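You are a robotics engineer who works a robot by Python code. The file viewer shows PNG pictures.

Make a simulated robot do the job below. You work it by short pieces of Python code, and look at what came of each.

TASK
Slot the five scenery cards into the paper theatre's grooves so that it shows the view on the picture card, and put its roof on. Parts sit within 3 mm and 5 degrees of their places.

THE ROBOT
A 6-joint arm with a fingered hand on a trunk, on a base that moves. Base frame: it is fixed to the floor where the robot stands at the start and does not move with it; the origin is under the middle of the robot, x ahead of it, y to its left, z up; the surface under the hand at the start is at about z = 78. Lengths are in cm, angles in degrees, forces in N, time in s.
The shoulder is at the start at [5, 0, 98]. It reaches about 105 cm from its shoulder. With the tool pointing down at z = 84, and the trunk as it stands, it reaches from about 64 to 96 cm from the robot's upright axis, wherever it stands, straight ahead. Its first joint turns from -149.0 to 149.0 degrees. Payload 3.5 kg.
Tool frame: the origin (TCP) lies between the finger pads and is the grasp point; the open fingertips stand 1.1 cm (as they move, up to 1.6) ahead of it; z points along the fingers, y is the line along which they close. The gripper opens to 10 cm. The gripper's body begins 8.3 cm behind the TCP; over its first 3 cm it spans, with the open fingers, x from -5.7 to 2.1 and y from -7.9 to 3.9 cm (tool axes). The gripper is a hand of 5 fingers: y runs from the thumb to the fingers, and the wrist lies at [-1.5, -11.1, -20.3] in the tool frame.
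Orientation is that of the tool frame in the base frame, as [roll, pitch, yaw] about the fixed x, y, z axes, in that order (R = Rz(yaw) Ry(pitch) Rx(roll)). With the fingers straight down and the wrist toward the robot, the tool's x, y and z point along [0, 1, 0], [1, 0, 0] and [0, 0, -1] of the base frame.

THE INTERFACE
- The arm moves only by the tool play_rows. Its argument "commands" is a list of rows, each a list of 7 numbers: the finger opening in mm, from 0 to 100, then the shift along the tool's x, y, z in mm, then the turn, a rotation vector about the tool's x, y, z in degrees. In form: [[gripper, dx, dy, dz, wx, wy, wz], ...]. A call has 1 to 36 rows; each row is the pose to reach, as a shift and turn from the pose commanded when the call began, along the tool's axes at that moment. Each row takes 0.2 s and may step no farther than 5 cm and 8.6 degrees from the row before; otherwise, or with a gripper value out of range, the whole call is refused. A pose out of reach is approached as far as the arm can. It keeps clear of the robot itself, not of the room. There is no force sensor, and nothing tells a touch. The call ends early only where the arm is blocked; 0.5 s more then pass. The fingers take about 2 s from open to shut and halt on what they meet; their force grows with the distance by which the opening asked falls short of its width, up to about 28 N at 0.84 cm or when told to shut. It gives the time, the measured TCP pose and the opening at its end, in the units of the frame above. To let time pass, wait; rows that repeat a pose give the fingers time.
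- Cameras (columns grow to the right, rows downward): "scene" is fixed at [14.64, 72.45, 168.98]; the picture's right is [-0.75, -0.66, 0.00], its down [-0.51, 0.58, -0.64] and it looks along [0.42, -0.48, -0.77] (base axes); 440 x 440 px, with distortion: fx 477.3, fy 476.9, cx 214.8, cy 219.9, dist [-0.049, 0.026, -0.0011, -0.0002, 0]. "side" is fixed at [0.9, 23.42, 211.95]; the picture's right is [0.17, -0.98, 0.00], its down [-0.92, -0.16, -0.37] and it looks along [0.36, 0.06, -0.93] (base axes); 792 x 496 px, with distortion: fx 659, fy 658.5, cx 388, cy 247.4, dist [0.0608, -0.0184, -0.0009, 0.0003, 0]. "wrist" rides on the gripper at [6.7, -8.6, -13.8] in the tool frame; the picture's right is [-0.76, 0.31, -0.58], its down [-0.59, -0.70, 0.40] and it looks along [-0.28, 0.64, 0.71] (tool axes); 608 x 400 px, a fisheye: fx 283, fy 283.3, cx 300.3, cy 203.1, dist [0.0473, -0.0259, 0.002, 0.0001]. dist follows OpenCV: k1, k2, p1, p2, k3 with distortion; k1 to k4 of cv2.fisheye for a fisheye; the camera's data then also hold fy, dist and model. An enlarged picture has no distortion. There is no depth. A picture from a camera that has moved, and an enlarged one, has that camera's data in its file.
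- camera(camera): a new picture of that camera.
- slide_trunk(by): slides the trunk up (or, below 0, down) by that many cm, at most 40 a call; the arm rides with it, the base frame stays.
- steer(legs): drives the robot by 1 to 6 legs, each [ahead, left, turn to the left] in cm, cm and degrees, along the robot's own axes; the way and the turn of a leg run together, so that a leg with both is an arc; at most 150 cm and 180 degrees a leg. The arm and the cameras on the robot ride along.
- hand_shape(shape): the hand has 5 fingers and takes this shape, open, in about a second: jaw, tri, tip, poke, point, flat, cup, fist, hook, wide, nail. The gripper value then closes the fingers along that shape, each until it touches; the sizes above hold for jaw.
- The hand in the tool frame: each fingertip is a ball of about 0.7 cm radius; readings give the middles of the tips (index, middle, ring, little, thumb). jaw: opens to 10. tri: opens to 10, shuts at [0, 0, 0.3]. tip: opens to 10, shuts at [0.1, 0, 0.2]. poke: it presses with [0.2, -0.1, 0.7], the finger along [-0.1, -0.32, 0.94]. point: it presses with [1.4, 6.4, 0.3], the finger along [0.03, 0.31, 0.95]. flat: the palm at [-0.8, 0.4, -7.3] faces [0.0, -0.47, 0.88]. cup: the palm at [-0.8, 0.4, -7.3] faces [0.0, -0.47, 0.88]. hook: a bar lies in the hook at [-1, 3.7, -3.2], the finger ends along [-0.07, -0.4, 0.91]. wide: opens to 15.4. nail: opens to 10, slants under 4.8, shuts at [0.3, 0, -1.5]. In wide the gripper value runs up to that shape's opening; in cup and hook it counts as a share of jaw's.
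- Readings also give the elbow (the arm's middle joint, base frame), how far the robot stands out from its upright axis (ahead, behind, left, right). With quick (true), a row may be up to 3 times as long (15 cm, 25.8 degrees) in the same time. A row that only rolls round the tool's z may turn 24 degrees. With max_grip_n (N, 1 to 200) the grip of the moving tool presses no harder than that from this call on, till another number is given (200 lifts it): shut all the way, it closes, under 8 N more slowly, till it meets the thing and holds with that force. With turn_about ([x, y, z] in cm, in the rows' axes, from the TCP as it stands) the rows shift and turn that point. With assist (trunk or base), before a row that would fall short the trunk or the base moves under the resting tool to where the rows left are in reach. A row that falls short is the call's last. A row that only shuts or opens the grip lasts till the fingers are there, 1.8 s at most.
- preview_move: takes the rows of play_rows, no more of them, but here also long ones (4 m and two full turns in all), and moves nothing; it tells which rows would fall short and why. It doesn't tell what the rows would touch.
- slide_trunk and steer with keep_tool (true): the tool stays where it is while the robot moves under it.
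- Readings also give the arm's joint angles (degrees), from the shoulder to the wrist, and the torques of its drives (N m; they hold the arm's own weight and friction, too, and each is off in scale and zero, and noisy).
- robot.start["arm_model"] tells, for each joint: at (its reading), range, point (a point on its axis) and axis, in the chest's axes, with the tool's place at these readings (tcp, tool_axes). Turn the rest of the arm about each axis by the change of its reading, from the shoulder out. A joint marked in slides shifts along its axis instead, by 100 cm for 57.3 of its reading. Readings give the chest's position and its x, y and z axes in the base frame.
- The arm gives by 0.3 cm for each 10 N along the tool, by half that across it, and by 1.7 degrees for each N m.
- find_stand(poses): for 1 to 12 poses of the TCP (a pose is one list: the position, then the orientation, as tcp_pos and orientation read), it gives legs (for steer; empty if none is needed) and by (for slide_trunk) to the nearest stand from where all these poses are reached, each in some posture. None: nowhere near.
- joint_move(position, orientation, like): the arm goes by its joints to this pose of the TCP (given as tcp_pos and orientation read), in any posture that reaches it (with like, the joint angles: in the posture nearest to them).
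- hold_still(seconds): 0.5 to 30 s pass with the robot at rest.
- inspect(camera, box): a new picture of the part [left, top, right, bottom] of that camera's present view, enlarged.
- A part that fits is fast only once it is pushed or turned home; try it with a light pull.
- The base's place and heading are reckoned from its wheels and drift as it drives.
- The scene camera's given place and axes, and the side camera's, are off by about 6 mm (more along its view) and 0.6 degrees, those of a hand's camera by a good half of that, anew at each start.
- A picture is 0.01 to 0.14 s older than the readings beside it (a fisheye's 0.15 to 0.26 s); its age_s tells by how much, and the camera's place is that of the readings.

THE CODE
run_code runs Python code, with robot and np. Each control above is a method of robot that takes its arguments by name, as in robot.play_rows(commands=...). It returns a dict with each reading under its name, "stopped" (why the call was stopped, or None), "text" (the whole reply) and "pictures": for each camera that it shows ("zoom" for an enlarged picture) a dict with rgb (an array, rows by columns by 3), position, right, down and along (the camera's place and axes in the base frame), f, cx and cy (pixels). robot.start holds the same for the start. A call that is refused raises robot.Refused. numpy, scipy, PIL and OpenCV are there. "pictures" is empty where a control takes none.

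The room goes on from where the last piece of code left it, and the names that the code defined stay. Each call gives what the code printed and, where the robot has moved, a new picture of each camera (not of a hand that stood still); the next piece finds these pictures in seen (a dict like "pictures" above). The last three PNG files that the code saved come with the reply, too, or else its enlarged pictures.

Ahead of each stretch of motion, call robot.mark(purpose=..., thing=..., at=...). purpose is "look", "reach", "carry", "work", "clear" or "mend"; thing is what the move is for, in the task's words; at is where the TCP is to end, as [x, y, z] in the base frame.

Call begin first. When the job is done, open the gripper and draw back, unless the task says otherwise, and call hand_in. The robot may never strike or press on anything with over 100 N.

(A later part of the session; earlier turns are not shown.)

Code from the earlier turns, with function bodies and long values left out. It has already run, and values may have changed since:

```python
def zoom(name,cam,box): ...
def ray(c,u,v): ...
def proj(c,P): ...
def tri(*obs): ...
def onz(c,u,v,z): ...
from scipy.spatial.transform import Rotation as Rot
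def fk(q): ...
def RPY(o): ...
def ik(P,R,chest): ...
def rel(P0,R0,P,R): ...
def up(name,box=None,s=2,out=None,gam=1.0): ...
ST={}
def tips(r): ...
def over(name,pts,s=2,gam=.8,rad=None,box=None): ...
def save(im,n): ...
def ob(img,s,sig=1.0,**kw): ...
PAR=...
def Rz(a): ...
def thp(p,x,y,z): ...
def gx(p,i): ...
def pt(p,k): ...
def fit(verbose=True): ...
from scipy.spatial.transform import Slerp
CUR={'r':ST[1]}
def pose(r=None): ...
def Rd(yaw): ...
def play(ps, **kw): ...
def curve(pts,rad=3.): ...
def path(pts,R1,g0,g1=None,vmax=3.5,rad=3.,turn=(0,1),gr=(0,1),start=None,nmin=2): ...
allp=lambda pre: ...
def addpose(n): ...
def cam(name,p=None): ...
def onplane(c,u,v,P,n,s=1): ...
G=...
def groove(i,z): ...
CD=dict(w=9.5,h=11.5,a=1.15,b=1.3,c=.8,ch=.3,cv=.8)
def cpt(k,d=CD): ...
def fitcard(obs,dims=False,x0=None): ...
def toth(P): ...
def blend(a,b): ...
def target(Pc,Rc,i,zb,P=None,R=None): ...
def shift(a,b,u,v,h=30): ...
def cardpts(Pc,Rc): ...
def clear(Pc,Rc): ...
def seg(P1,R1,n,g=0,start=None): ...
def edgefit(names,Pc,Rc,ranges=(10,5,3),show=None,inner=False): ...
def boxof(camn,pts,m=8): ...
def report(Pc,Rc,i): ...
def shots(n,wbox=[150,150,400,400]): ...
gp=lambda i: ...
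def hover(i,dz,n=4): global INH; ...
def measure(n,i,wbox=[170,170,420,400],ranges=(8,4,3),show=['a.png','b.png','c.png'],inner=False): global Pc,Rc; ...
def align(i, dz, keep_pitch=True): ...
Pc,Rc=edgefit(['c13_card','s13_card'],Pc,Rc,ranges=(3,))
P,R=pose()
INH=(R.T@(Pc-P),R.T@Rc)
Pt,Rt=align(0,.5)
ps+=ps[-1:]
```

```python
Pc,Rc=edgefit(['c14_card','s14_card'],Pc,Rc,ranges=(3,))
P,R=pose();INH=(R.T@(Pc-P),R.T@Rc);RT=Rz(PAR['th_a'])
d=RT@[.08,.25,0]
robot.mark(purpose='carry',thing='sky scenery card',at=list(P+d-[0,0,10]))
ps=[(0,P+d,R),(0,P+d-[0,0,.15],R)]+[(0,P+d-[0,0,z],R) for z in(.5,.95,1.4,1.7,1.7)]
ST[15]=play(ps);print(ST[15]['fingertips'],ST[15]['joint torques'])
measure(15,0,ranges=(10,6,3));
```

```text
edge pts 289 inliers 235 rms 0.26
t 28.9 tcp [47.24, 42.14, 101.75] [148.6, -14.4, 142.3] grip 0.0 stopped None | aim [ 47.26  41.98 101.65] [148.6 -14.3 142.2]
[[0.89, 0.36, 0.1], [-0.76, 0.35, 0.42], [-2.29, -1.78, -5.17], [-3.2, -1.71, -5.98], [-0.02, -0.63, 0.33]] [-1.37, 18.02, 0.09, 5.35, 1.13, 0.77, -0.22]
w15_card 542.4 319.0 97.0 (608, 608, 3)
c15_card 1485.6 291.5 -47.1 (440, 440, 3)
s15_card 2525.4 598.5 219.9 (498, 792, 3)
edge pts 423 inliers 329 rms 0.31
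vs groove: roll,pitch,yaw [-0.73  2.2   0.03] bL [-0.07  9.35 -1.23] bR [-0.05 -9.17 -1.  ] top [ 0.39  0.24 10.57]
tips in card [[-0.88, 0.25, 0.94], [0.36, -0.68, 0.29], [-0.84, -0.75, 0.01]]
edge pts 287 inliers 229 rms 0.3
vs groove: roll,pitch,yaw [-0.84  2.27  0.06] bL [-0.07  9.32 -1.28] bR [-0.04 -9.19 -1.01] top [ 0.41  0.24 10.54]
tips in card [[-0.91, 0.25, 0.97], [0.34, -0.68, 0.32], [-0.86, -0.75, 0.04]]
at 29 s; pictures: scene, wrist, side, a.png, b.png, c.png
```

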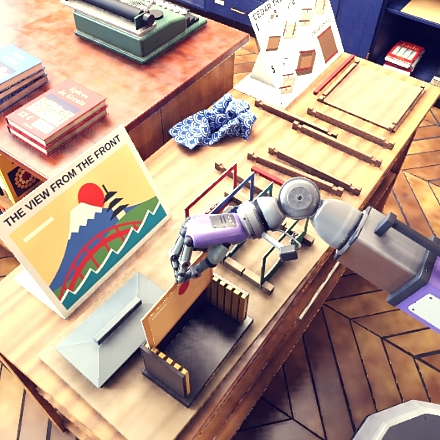

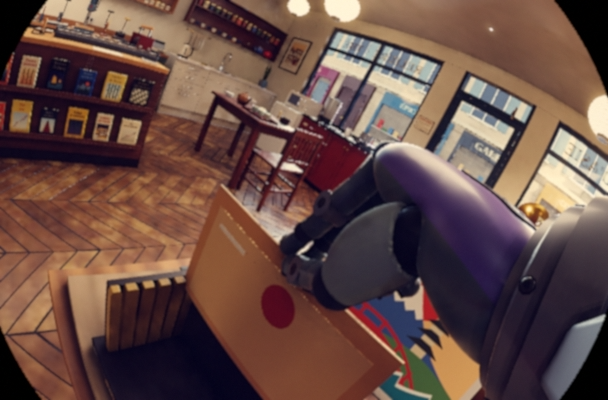

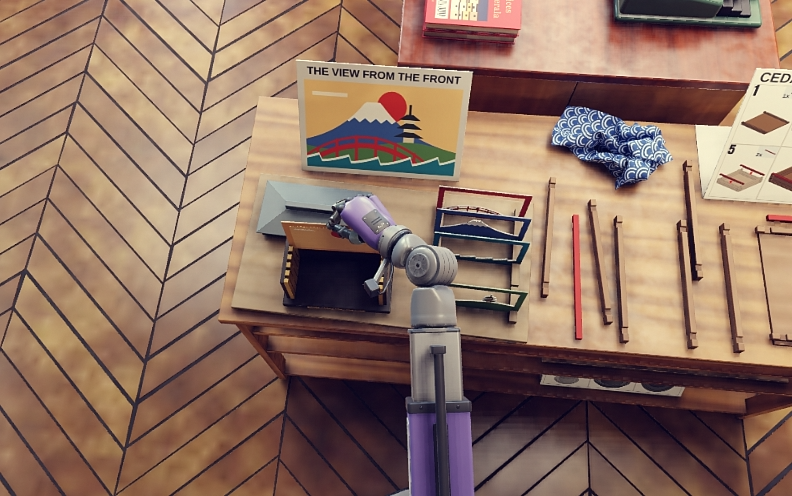

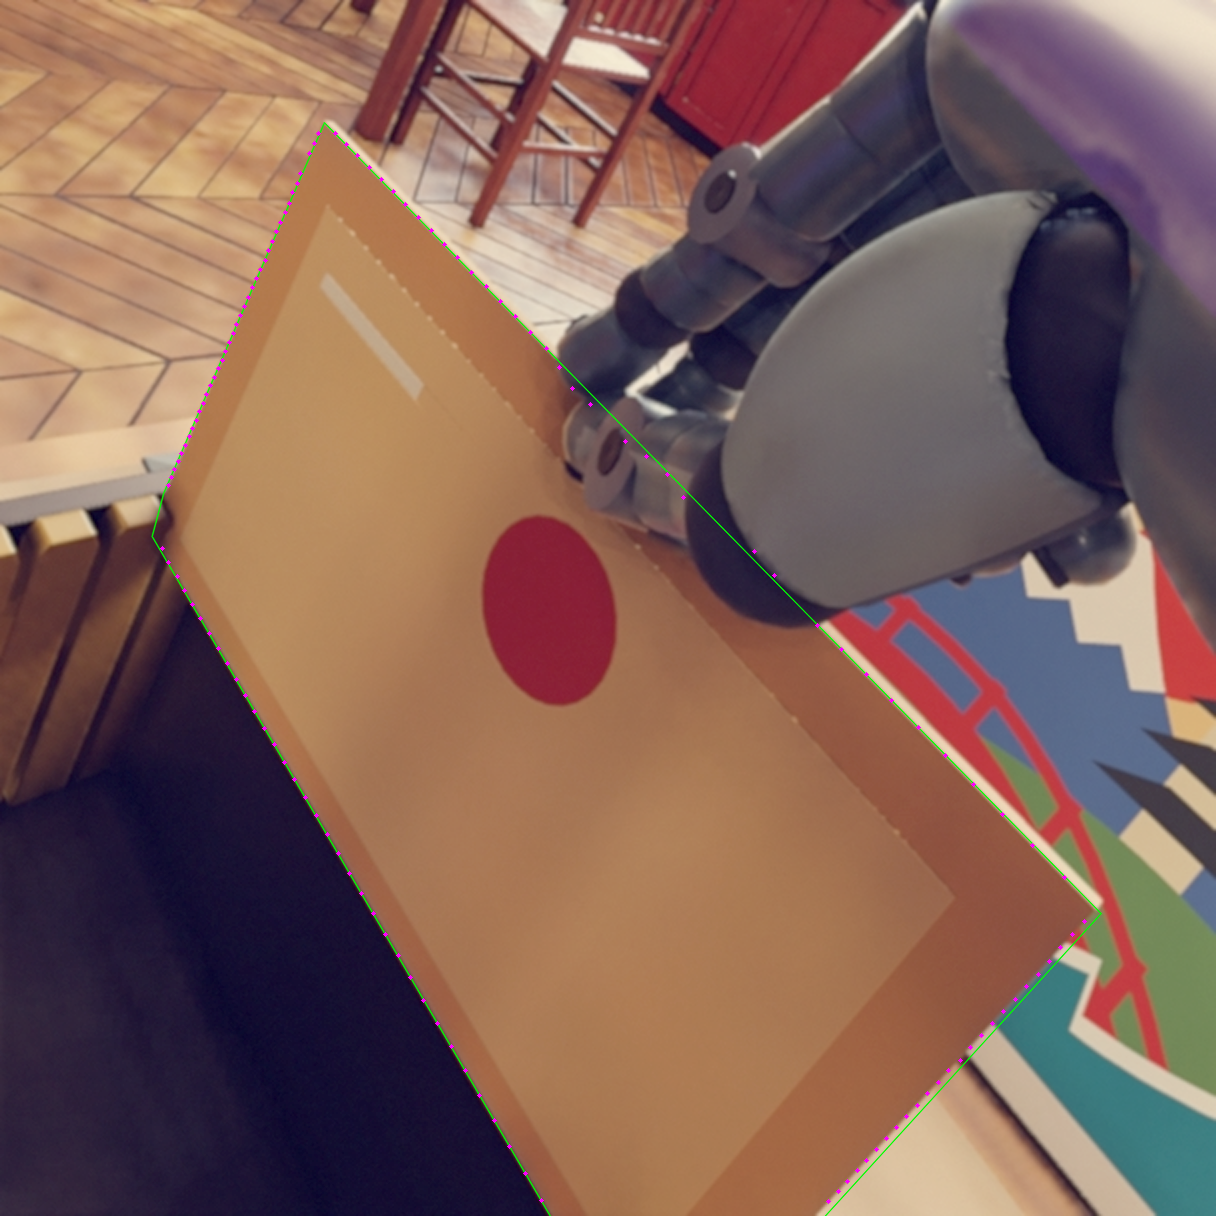

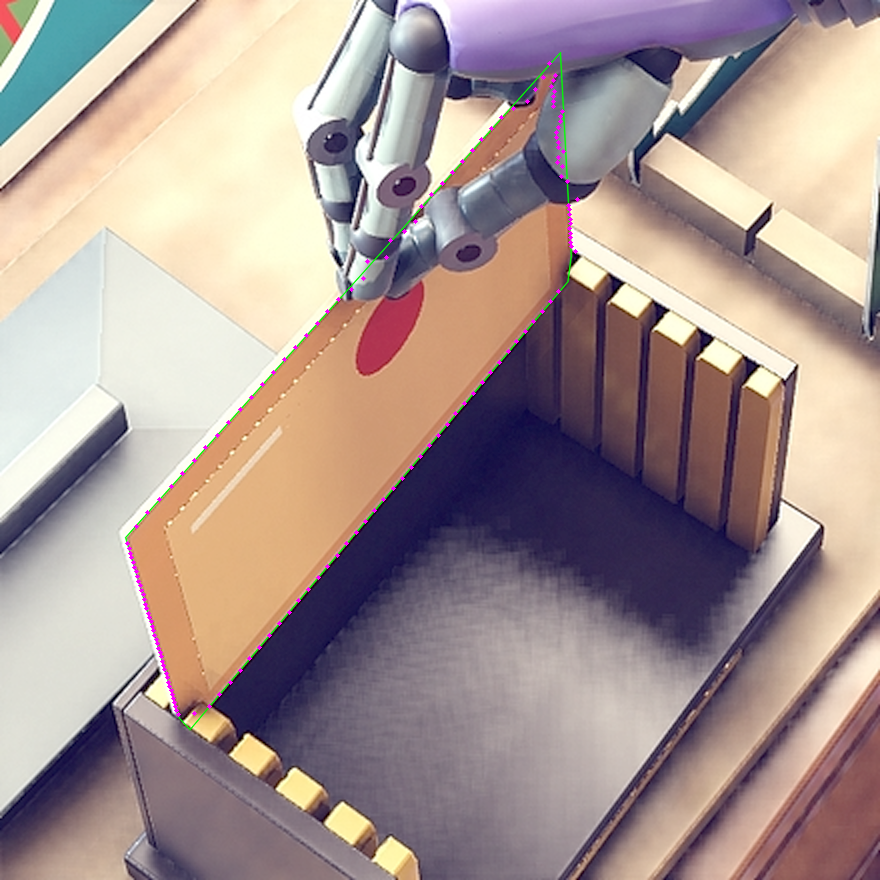

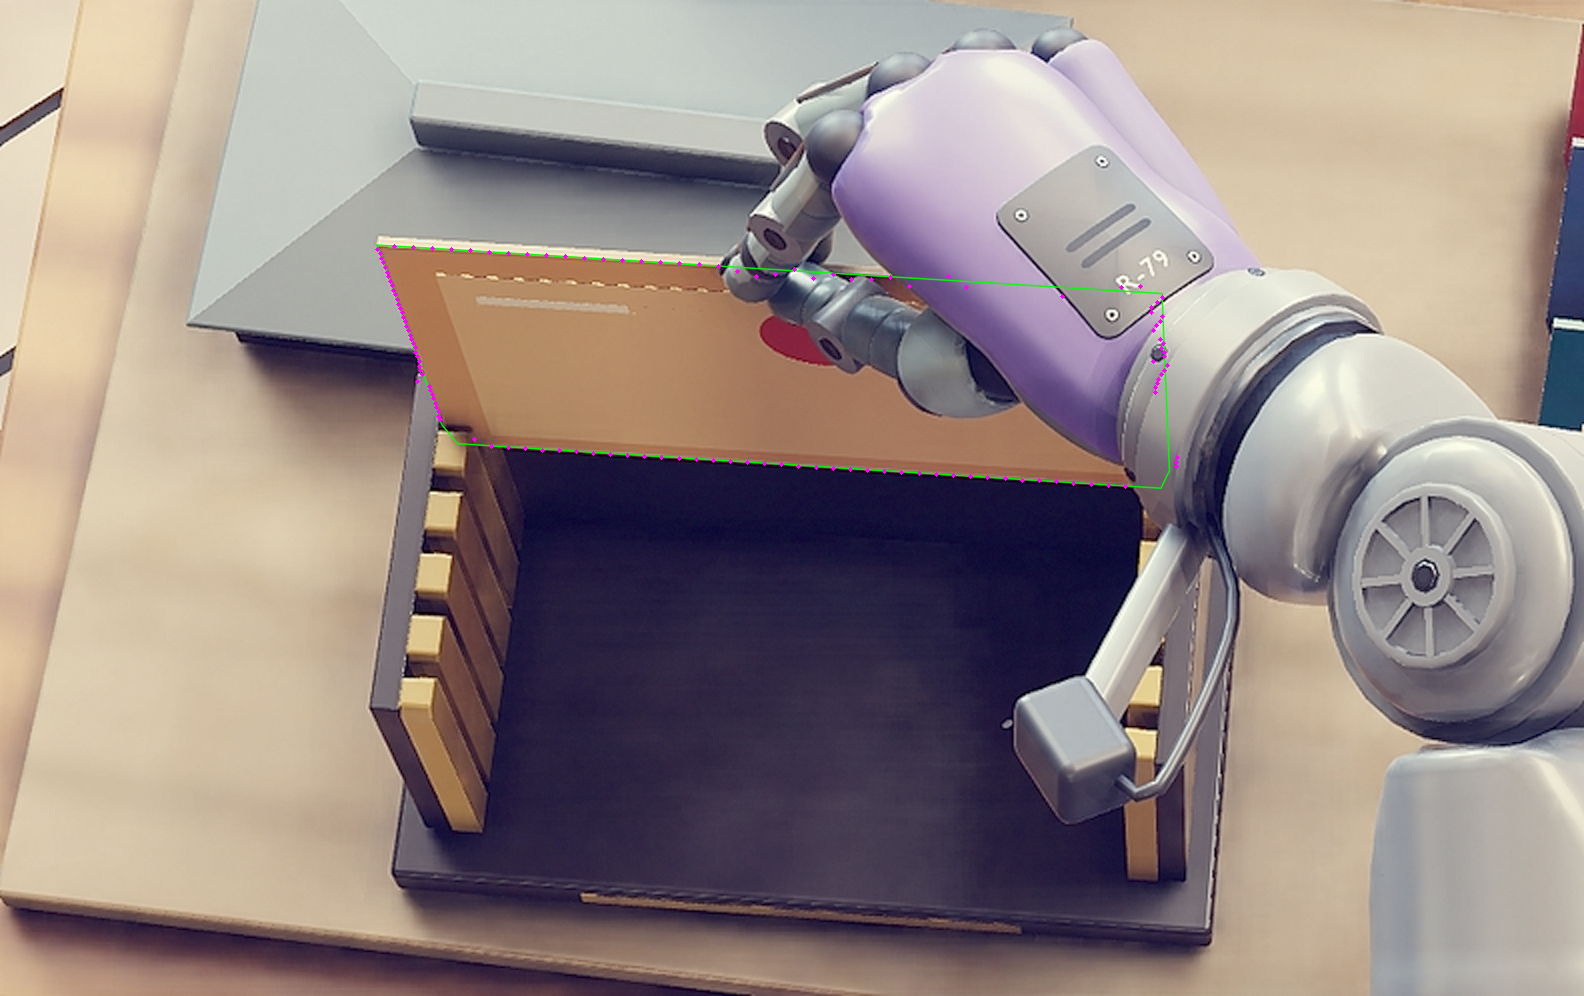

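```python
P,R=pose();INH=(R.T@(Pc-P),R.T@Rc)
P1,R1=target(Pc,Rc,0,PAR['th_z0']+.2)
sl=Slerp([0,1],Rot.from_matrix([R,R1]));ps=[];n=10
for i in range(1,n+1):
    t=i/n;u=t*t*(3-2*t);v=min(1,u*2.5)
    ps.append((0,P+(P1-P)*[v,v,u],sl(v).as_matrix()))
ps+=ps[-1:]
robot.mark(purpose='carry',thing='sky scenery card',at=list(P1))
ST[16]=play(ps);print(ST[16]['fingertips'],ST[16]['joint torques'])
zoom('c16_card','scene',[122,235,262,375]);zoom('s16_card','side',[265,190,405,320]);
```

```text
t 31.3 tcp [46.79, 41.74, 93.05] [146.6, -13.7, 142.8] grip 0.0 stopped None | aim [46.85 41.85 93.04] [146.5  -13.3  142.76]
[[0.89, 0.36, 0.1], [-0.9, 0.33, 0.42], [-2.29, -1.78, -5.17], [-3.2, -1.71, -5.98], [0.02, -0.49, 0.24]] [-1.44, 18.03, 0.38, 0.1, 1.05, 0.3, -0.08]
c16_card 1485.6 291.5 -47.1 (440, 440, 3)
s16_card 2525.4 598.5 219.9 (498, 792, 3)
at 31 s; pictures: scene, wrist, side, 136_zoom.png, 137_zoom.png
```

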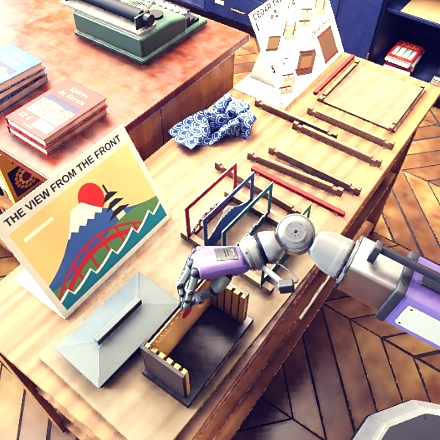

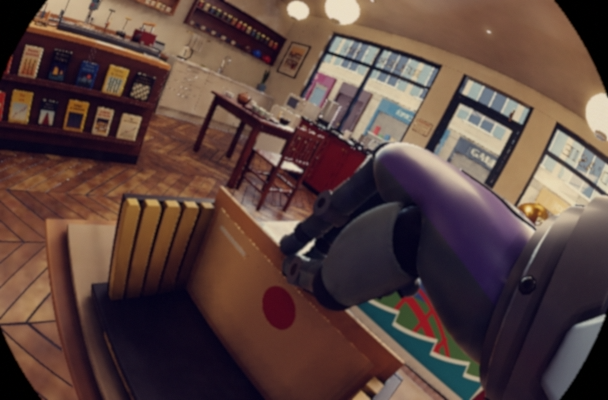

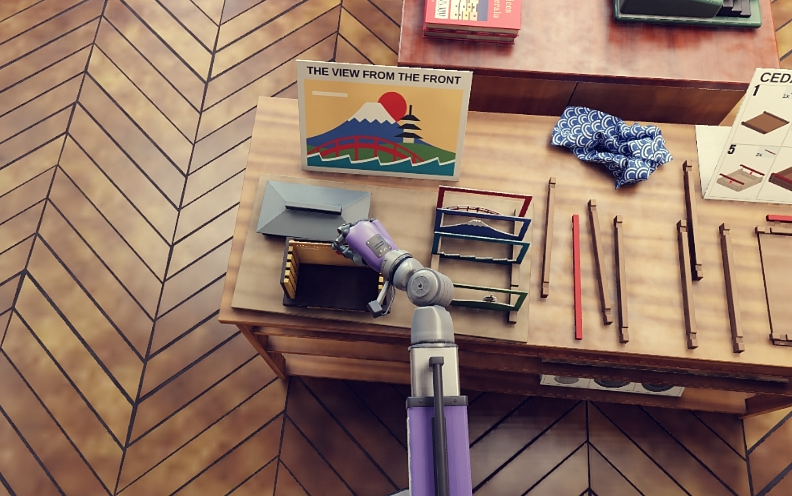

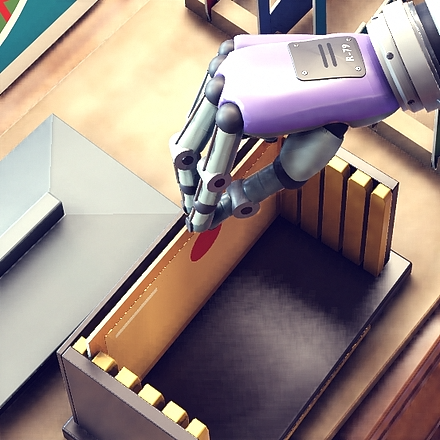

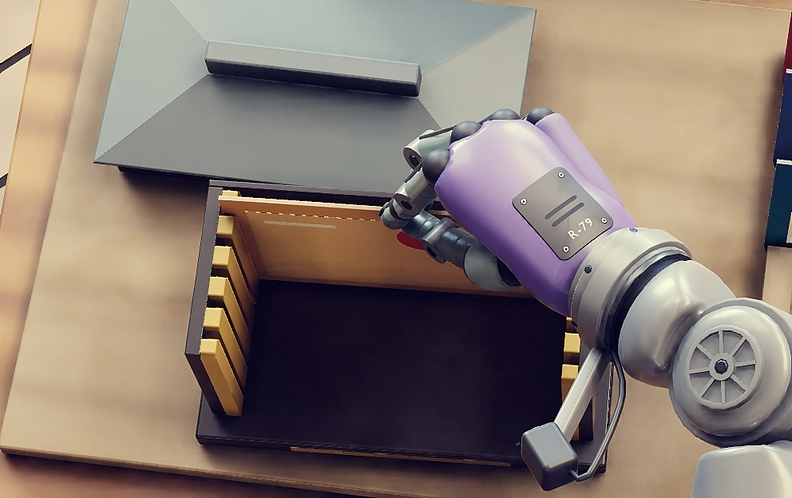

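```python
DD=[np.array(x) for x in[(0,0,0),(.07,-.08,.04),(.19,-.05,-.05),(.1,-.02,-.07),(0,.1,-.07),(.13,.03,.01),(.05,.14,.04),(.12,0,-.02),(-.03,-.03,0),(.08,.1,.15),(.1,-.06,.05),(.16,.05,.04)]]
def bias(): return .6*(DD[-1]-np.mean(DD,0))
def go(ps,absolute=True,**kw):
    b=bias() if absolute else np.zeros(3)
    n=len(ps);qs=[(g,np.array(p)-b*min(1,(i+1)/4),r_) for i,(g,p,r_) in enumerate(ps)]
    r=play(qs,**kw);DD.append(DD[-1]+qs[-1][1]-np.array(r['tcp_pos']))
    print('d',DD[-1],'tips',r['fingertips'],'tq',r['joint torques']);return r
for k in G:
    lean=-.5 if k=='sky' else .44
    G[k]=np.array([PAR[k+'_x']-lean+.03,PAR[k+'_y']-.03,90.83])
print(G)
P,R=pose()
robot.mark(purpose='clear',thing='sky scenery card',at=list(P+[0,0,3]))
ST[17]=go([(16,P,R),(18,P+[0,0,.6],R),(22,P+[0,0,2],R)],absolute=False)
robot.mark(purpose='reach',thing='mountain scenery card',at=list(G['blue']))
P,R=pose();g=G['blue']
ps=path([P+[0,0,4.5],g+[0,0,8.5],g],Rd(3.1),22,26,vmax=3.6,rad=[4,4.5],turn=(.03,.78),gr=(0,.3));ps+=ps[-1:]
ST[18]=go(ps)
zoom('w18_g','wrist',[230,190,370,320]);zoom('c18_g','scene',[205,150,285,230]);zoom('s18_th','side',[270,222,402,305]);
```

```text
{'green': array([43.49, 13.85, 90.83]), 'sky': array([48.58, 14.08, 90.83]), 'teal': array([53.83, 14.41, 90.83]), 'blue': array([59.08, 14.69, 90.83]), 'red': array([64.23, 14.97, 90.83])}
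t 33.0 tcp [46.84, 41.78, 94.99] [146.7, -13.6, 142.7] grip 2.05 stopped None | aim [46.79 41.74 95.05] [146.6 -13.7 142.8]
d [0.11 0.01 0.1 ] tips [[0.95, 1.83, 0.43], [-0.96, 1.83, 0.4], [-2.3, -1.66, -4.04], [-3.29, -1.59, -4.83], [-0.02, -1.87, 0.35]] tq [-0.22, 17.77, 0.55, 1.87, 1.19, 0.58, -0.17]
t 36.7 tcp [59.05, 14.74, 90.86] [179.6, -0.1, 92.9] grip 2.35 stopped None | aim [59.06 14.69 90.78] [180.    0.   93.1]
d [ 0.12 -0.04  0.02] tips [[0.95, 1.93, 0.45], [-0.89, 2.04, 0.36], [-2.3, -1.66, -4.04], [-3.29, -1.59, -4.83], [-0.04, -2.08, 0.35]] tq [-1.27, 20.02, 0.41, 3.12, 0.24, 0.85, -0.15]
w18_g 1144.7 305.1 77.4 (608, 608, 3)
c18_g 2618.6 53.9 384.2 (440, 440, 3)
s18_th 3952.2 707.1 152.4 (498, 792, 3)
at 37 s; pictures: scene, wrist, side, 141_zoom.png, 142_zoom.png, 143_zoom.png
```

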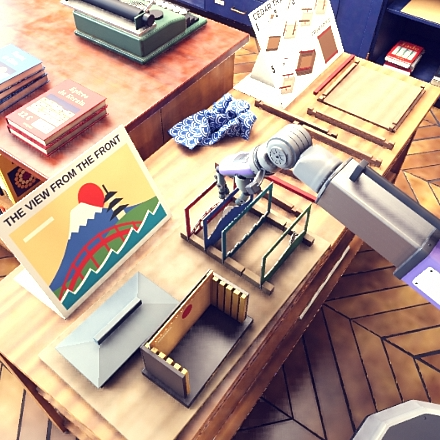

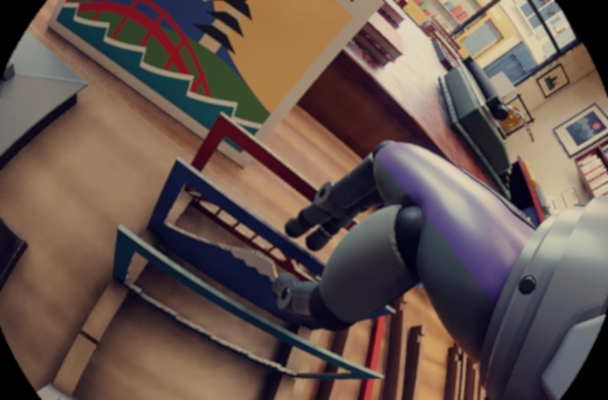

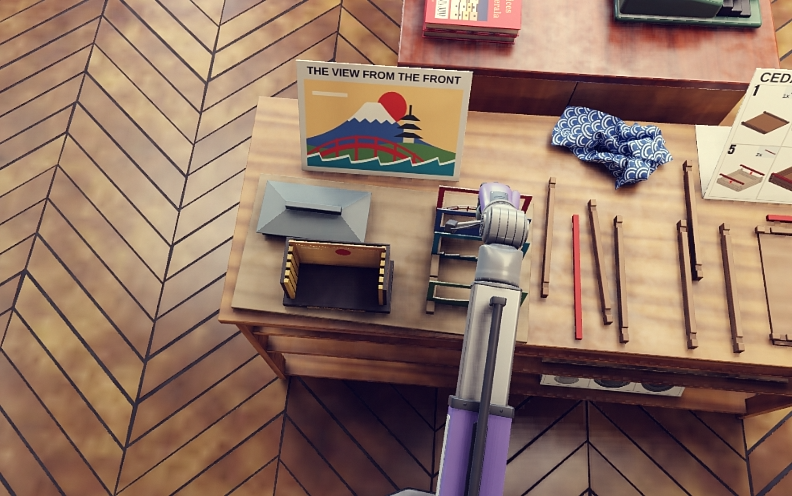

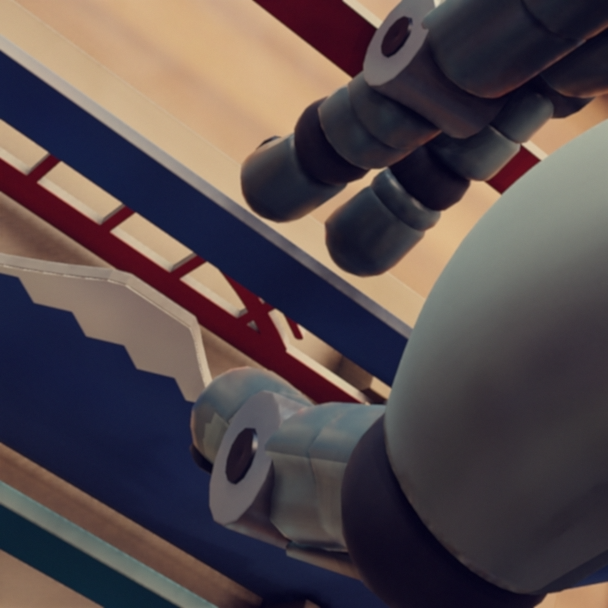

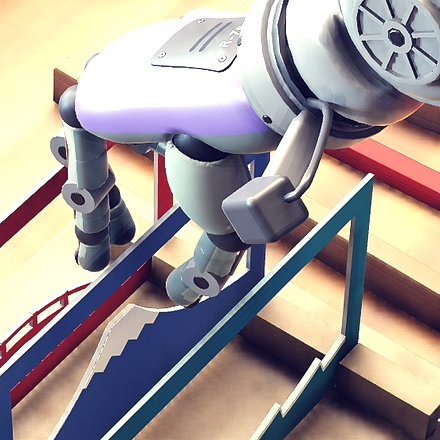

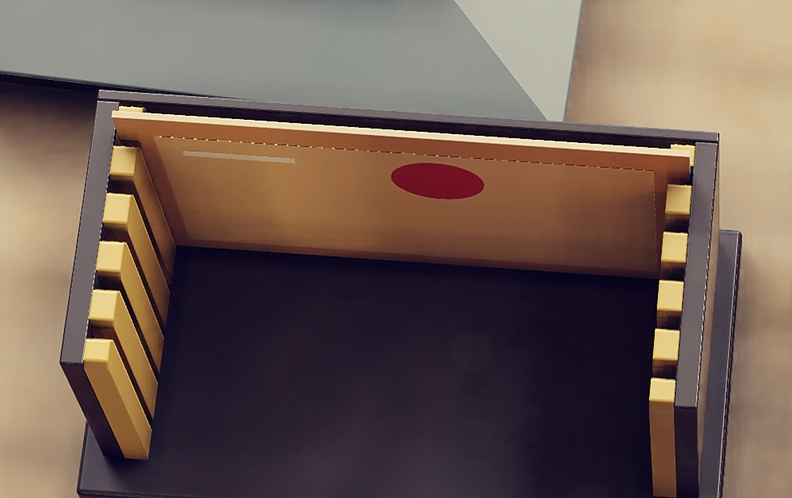

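```python
robot.mark(purpose='reach',thing='mountain scenery card',at=list(G['blue']))
P,R=pose()
ST[19]=go([(0,P,R)]*4,absolute=False,max_grip_n=5)
zoom('w19_g','wrist',[230,190,370,320]);zoom('w19_card','wrist',[140,130,400,380])
Pc0=np.array([G['blue'][0],G['blue'][1],PAR['cz']]);Pc,Rc=edgefit(['w19_card'],Pc0,Rz(3.1),show=['a.png'],inner=True)
print(Pc,Rot.from_matrix(Rc).as_euler('xyz',degrees=True),((tips(CUR['r'])-Pc)@Rc)[[0,1,4]])
up('w19_g',None,2,'b.png',.6);
```

```text
t 38.8 tcp [59.04, 14.75, 90.86] [179.6, -0.1, 92.9] grip 0.01 stopped None | aim [59.05 14.74 90.86] [179.6  -0.1  92.9]
d [ 0.13 -0.05  0.02] tips [[0.92, 0.52, 0.05], [-0.78, 0.43, 0.23], [-2.29, -1.9, -4.98], [-3.12, -1.76, -5.79], [0.0, -0.89, 0.37]] tq [-1.42, 20.56, 0.0, 3.81, 0.29, 0.92, -0.14]
w19_g 1144.7 305.1 77.4 (608, 608, 3)
w19_card 530.3 386.1 168.2 (608, 608, 3)
edge pts 175 inliers 159 rms 0.26
[58.85 14.71 91.25] [-0.22 -0.84  3.27] [[ 0.71  0.94 -0.44]
 [ 0.61 -0.75 -0.63]
 [-0.7   0.03 -0.76]]
at 39 s; pictures: scene, wrist, side, a.png, b.png
```

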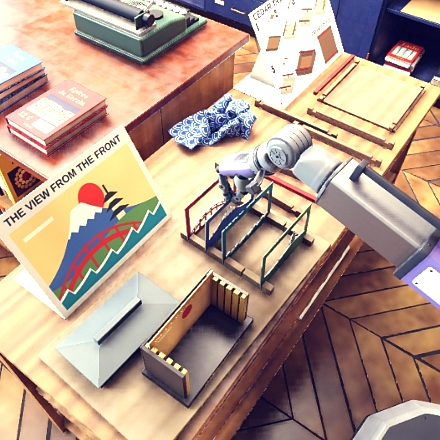

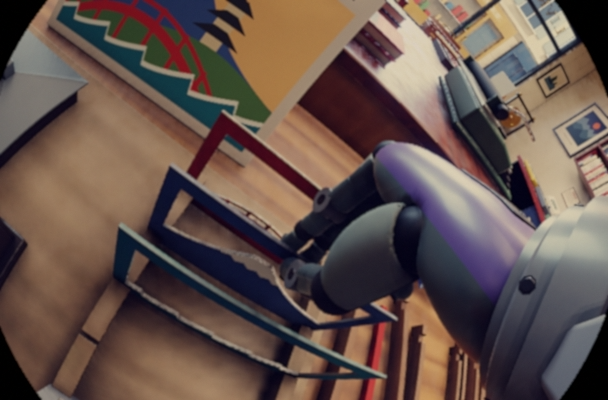

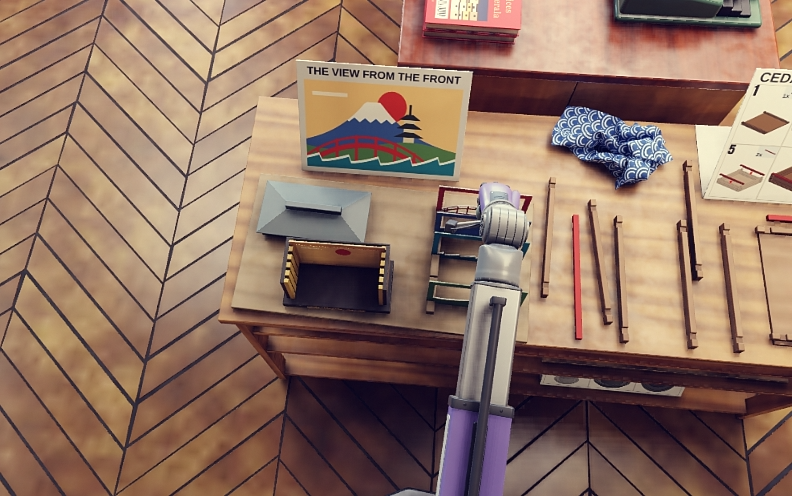

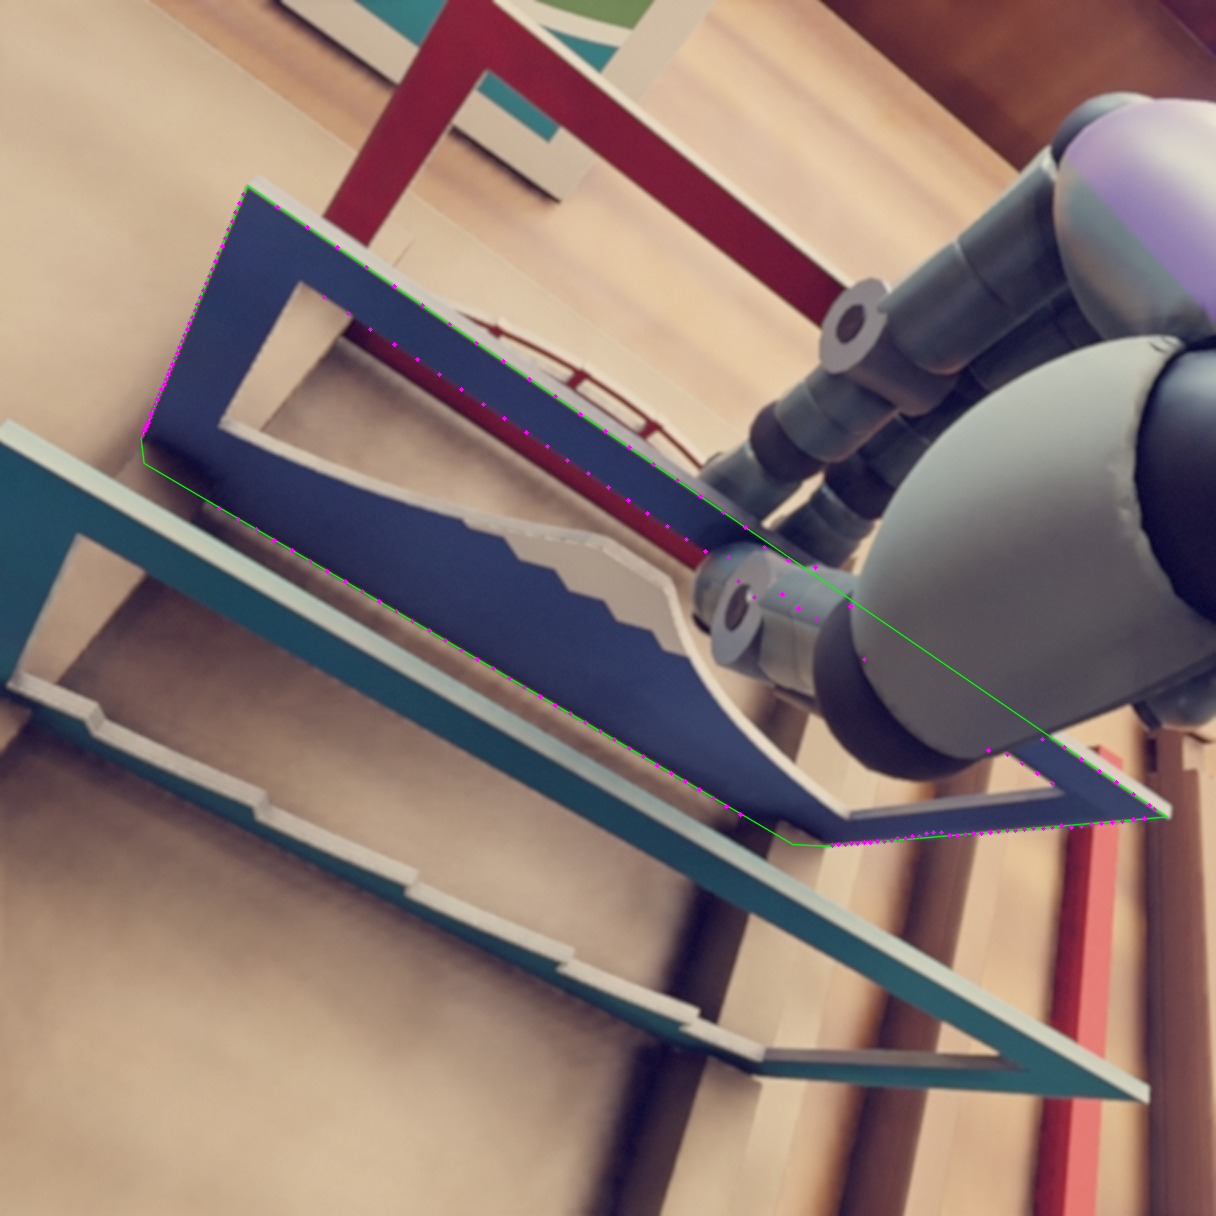

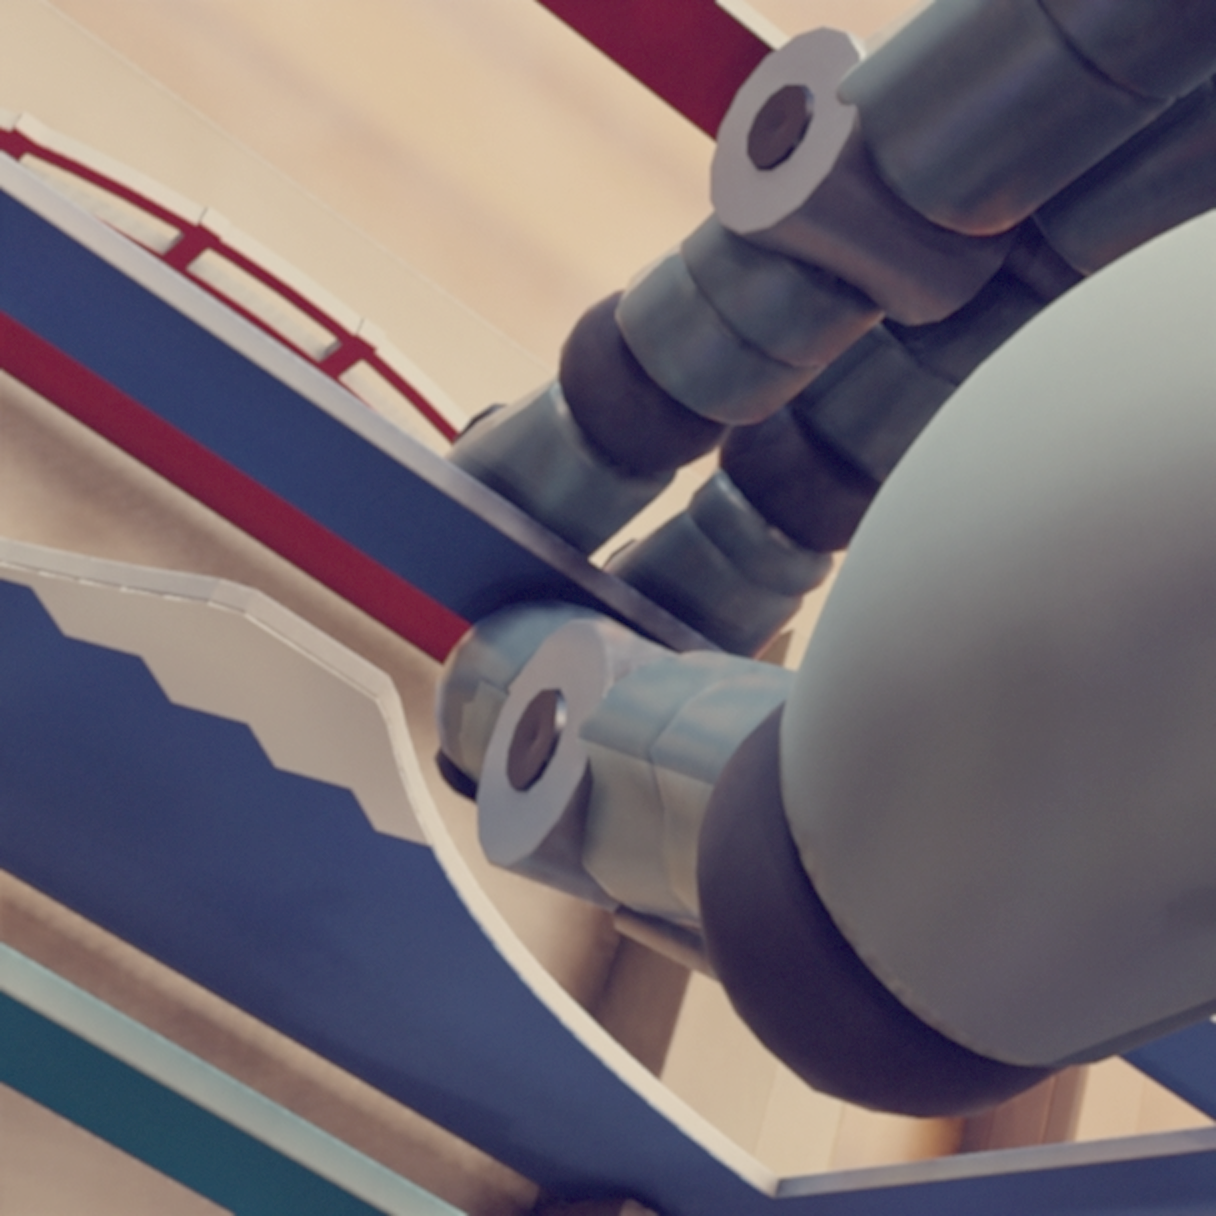

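```python
P,R=pose();INH=(R.T@(Pc-P),R.T@Rc)
robot.mark(purpose='carry',thing='mountain scenery card',at=list(groove(1,93.3)))
ps=seg(P+[0,0,3.2],R,6);ps+=ps[-1:]
ST[20]=go(ps,absolute=False)
zoom('w20_g','wrist',[230,190,370,320]);zoom('w20_card','wrist',[140,130,400,380])
P,R=pose()
Pc,Rc=edgefit(['w20_card'],P+R@INH[0],R@INH[1],ranges=(16,10,5,3),show=['a.png'],inner=True)
print(Pc,Rot.from_matrix(Rc).as_euler('xyz',degrees=True),((tips(CUR['r'])-Pc)@Rc)[[0,1,4]])
save(up('w20_g',None,2,None,.6),'b.png')
```

```text
t 40.6 tcp [59.07, 14.64, 94.06] [179.6, -0.1, 92.9] grip 0.01 stopped None | aim [59.04 14.75 94.06] [179.6  -0.1  92.9]
d [0.1  0.06 0.02] tips [[0.92, 0.52, 0.05], [-0.78, 0.43, 0.23], [-2.3, -1.81, -5.3], [-3.19, -1.7, -6.03], [0.0, -0.89, 0.37]] tq [-1.26, 20.37, 0.56, 4.87, 0.27, 0.81, -0.19]
w20_g 1144.7 305.1 77.4 (608, 608, 3)
w20_card 530.3 386.1 168.2 (608, 608, 3)
edge pts 175 inliers 162 rms 0.32
[58.78 14.66 94.45] [-0.67 -1.57  4.12] [[ 0.82  0.88 -0.45]
 [ 0.69 -0.82 -0.65]
 [-0.62 -0.01 -0.75]]
at 41 s; pictures: scene, wrist, side, a.png, b.png
```

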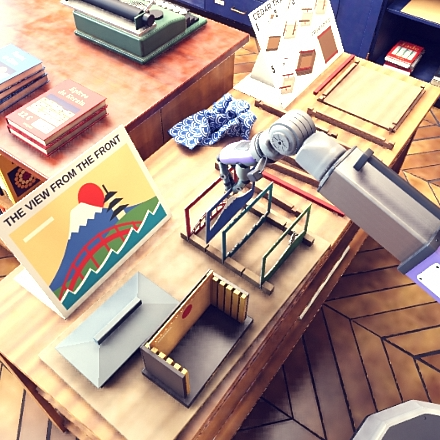

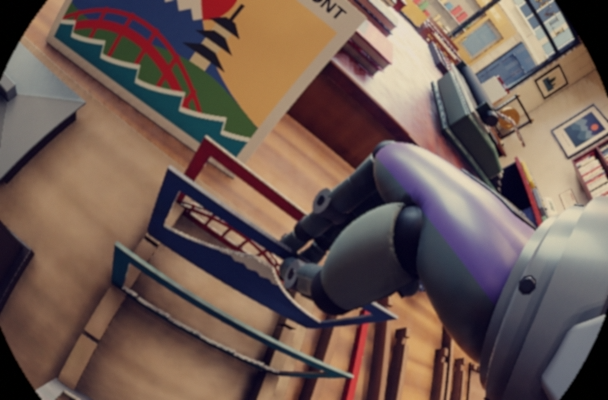

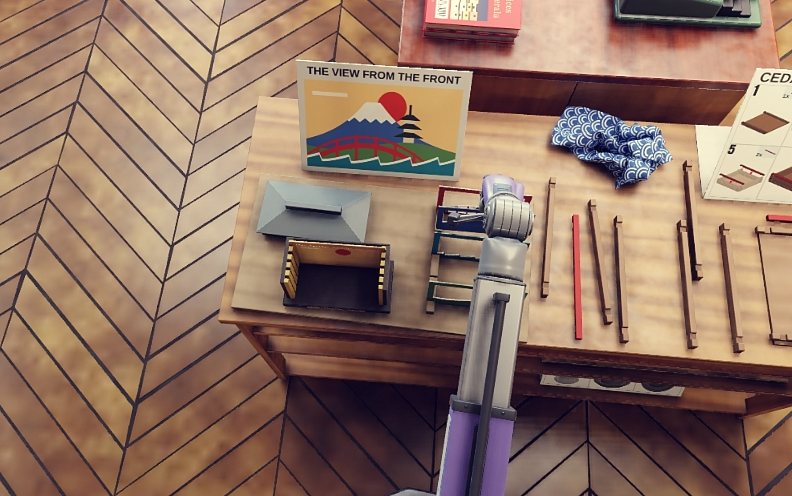

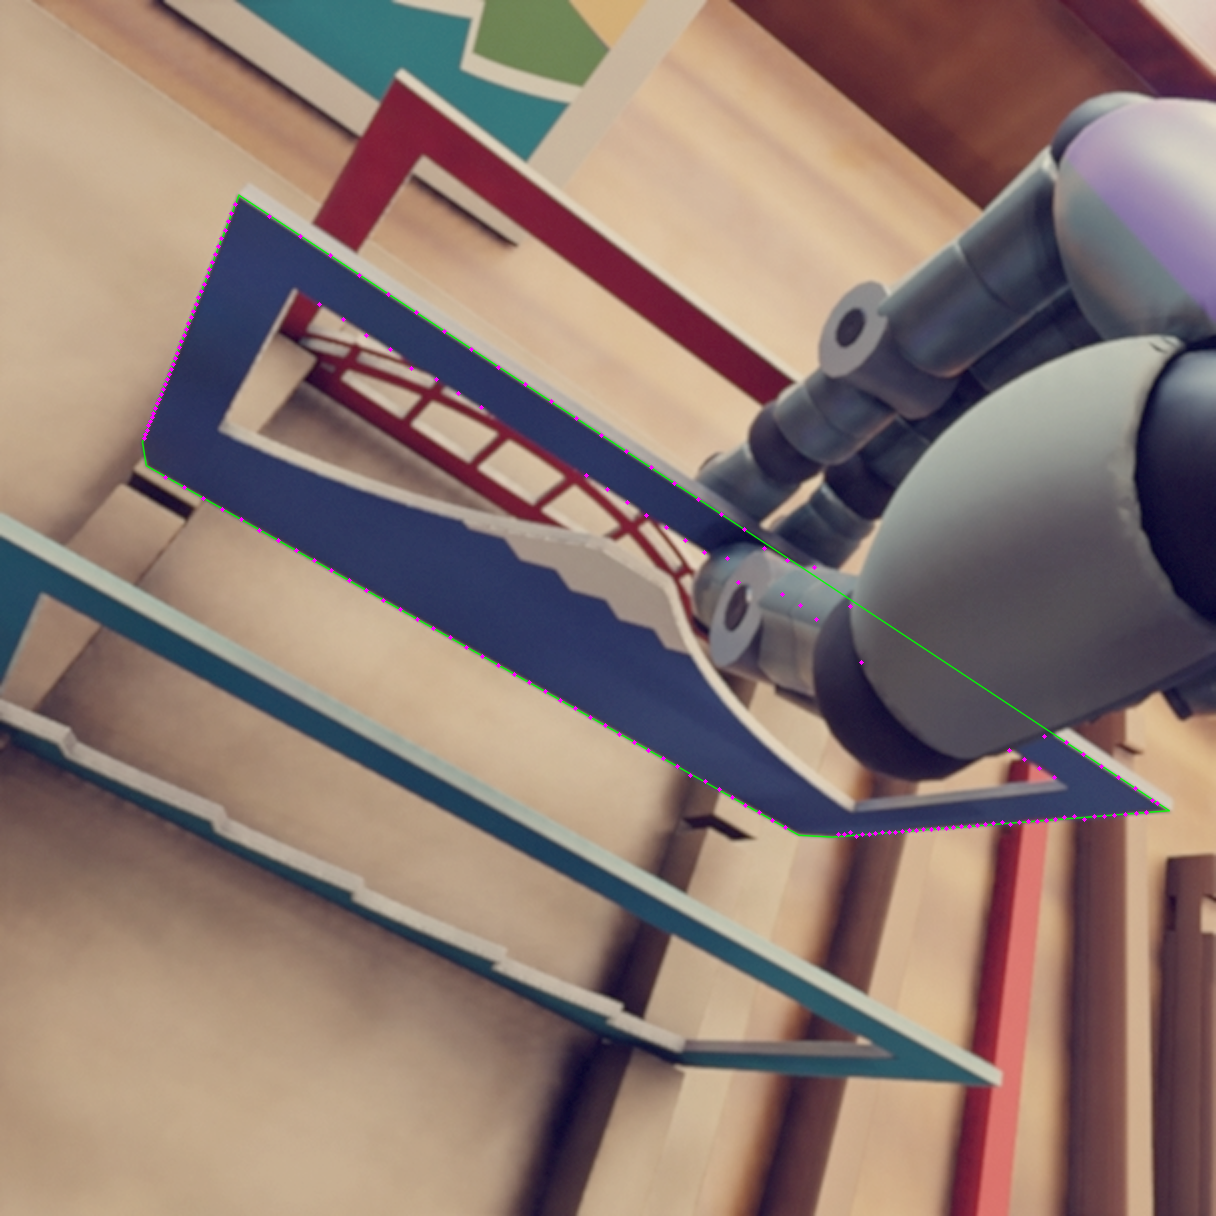

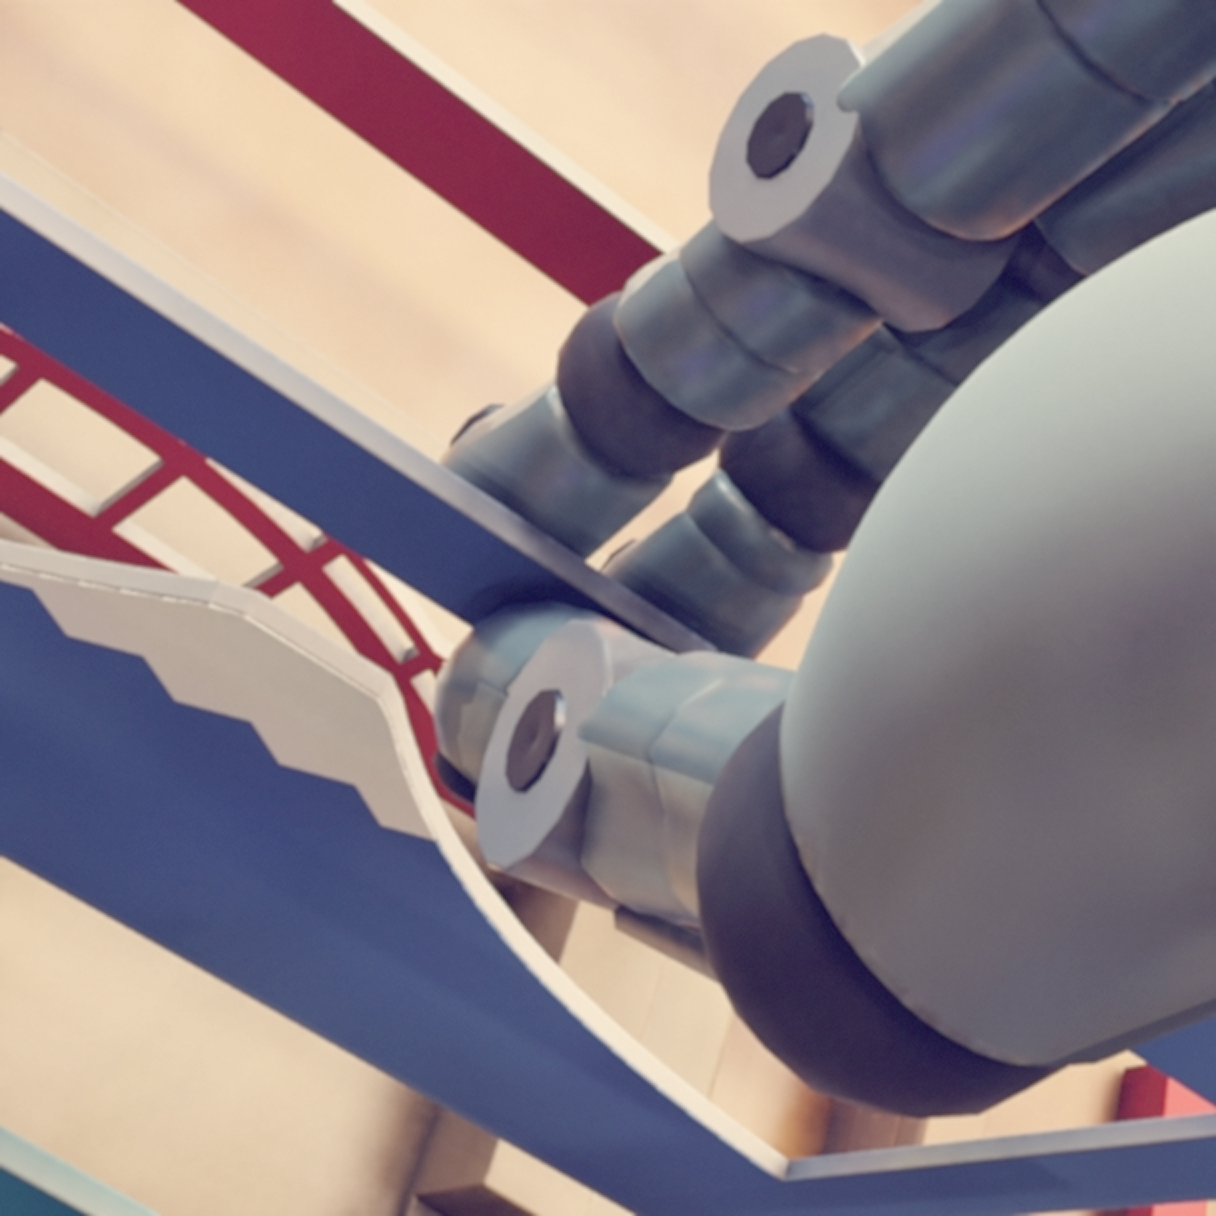

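```python
def carry(i,n,hz=.7,top=94.0,settle=2):
    global INH
    P,R=pose();INH=(R.T@(Pc-P),R.T@Rc)
    Pt,Rt=target(Pc,Rc,i,PAR['th_z']+hz)
    z=Pt[2]+top-(PAR['th_z']+hz)
    ps=path([[P[0],P[1],z],[Pt[0],Pt[1],z],Pt],Rt,0,vmax=3.4,rad=[2.5,2.2],turn=(.3,.85));ps+=ps[-1:]*settle
    print(len(ps));ST[n]=go(ps)
carry(1,21)
measure(21,1,wbox=[140,130,400,380],inner=True);
```

```text
21
t 44.8 tcp [45.93, 42.4, 102.56] [-178.8, -0.8, 94.7] grip 0.01 stopped None | aim [ 45.88  42.27 102.53] [-178.82   -0.74   94.63]
d [ 0.05 -0.06 -0.01] tips [[0.9, 0.47, 0.15], [-0.78, 0.43, 0.23], [-2.3, -1.81, -5.3], [-3.19, -1.7, -6.03], [0.0, -0.89, 0.37]] tq [-1.25, 19.09, 0.34, 9.27, -0.04, 0.76, -0.2]
w21_card 530.3 386.1 168.2 (608, 608, 3)
c21_card 1485.6 291.5 -47.1 (440, 440, 3)
s21_card 2525.4 598.5 219.9 (498, 792, 3)
edge pts 514 inliers 317 rms 0.59
vs groove: roll,pitch,yaw [-1.16 -0.09 -1.53] bL [0.4  9.12 0.42] bR [-0.1  -9.38  0.8 ] top [ 0.14  0.11 12.3 ]
tips in card [[0.66, 0.87, -0.4], [0.63, -0.81, -0.54], [-0.7, -0.03, -0.62]]
edge pts 336 inliers 268 rms 0.34
vs groove: roll,pitch,yaw [-0.5   0.01 -1.01] bL [0.32 9.27 0.59] bR [-0.01 -9.24  0.75] top [ 0.16  0.11 12.36]
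tips in card [[0.64, 0.85, -0.47], [0.6, -0.82, -0.59], [-0.72, -0.04, -0.69]]
at 45 s; pictures: scene, wrist, side, a.png, b.png, c.png
```

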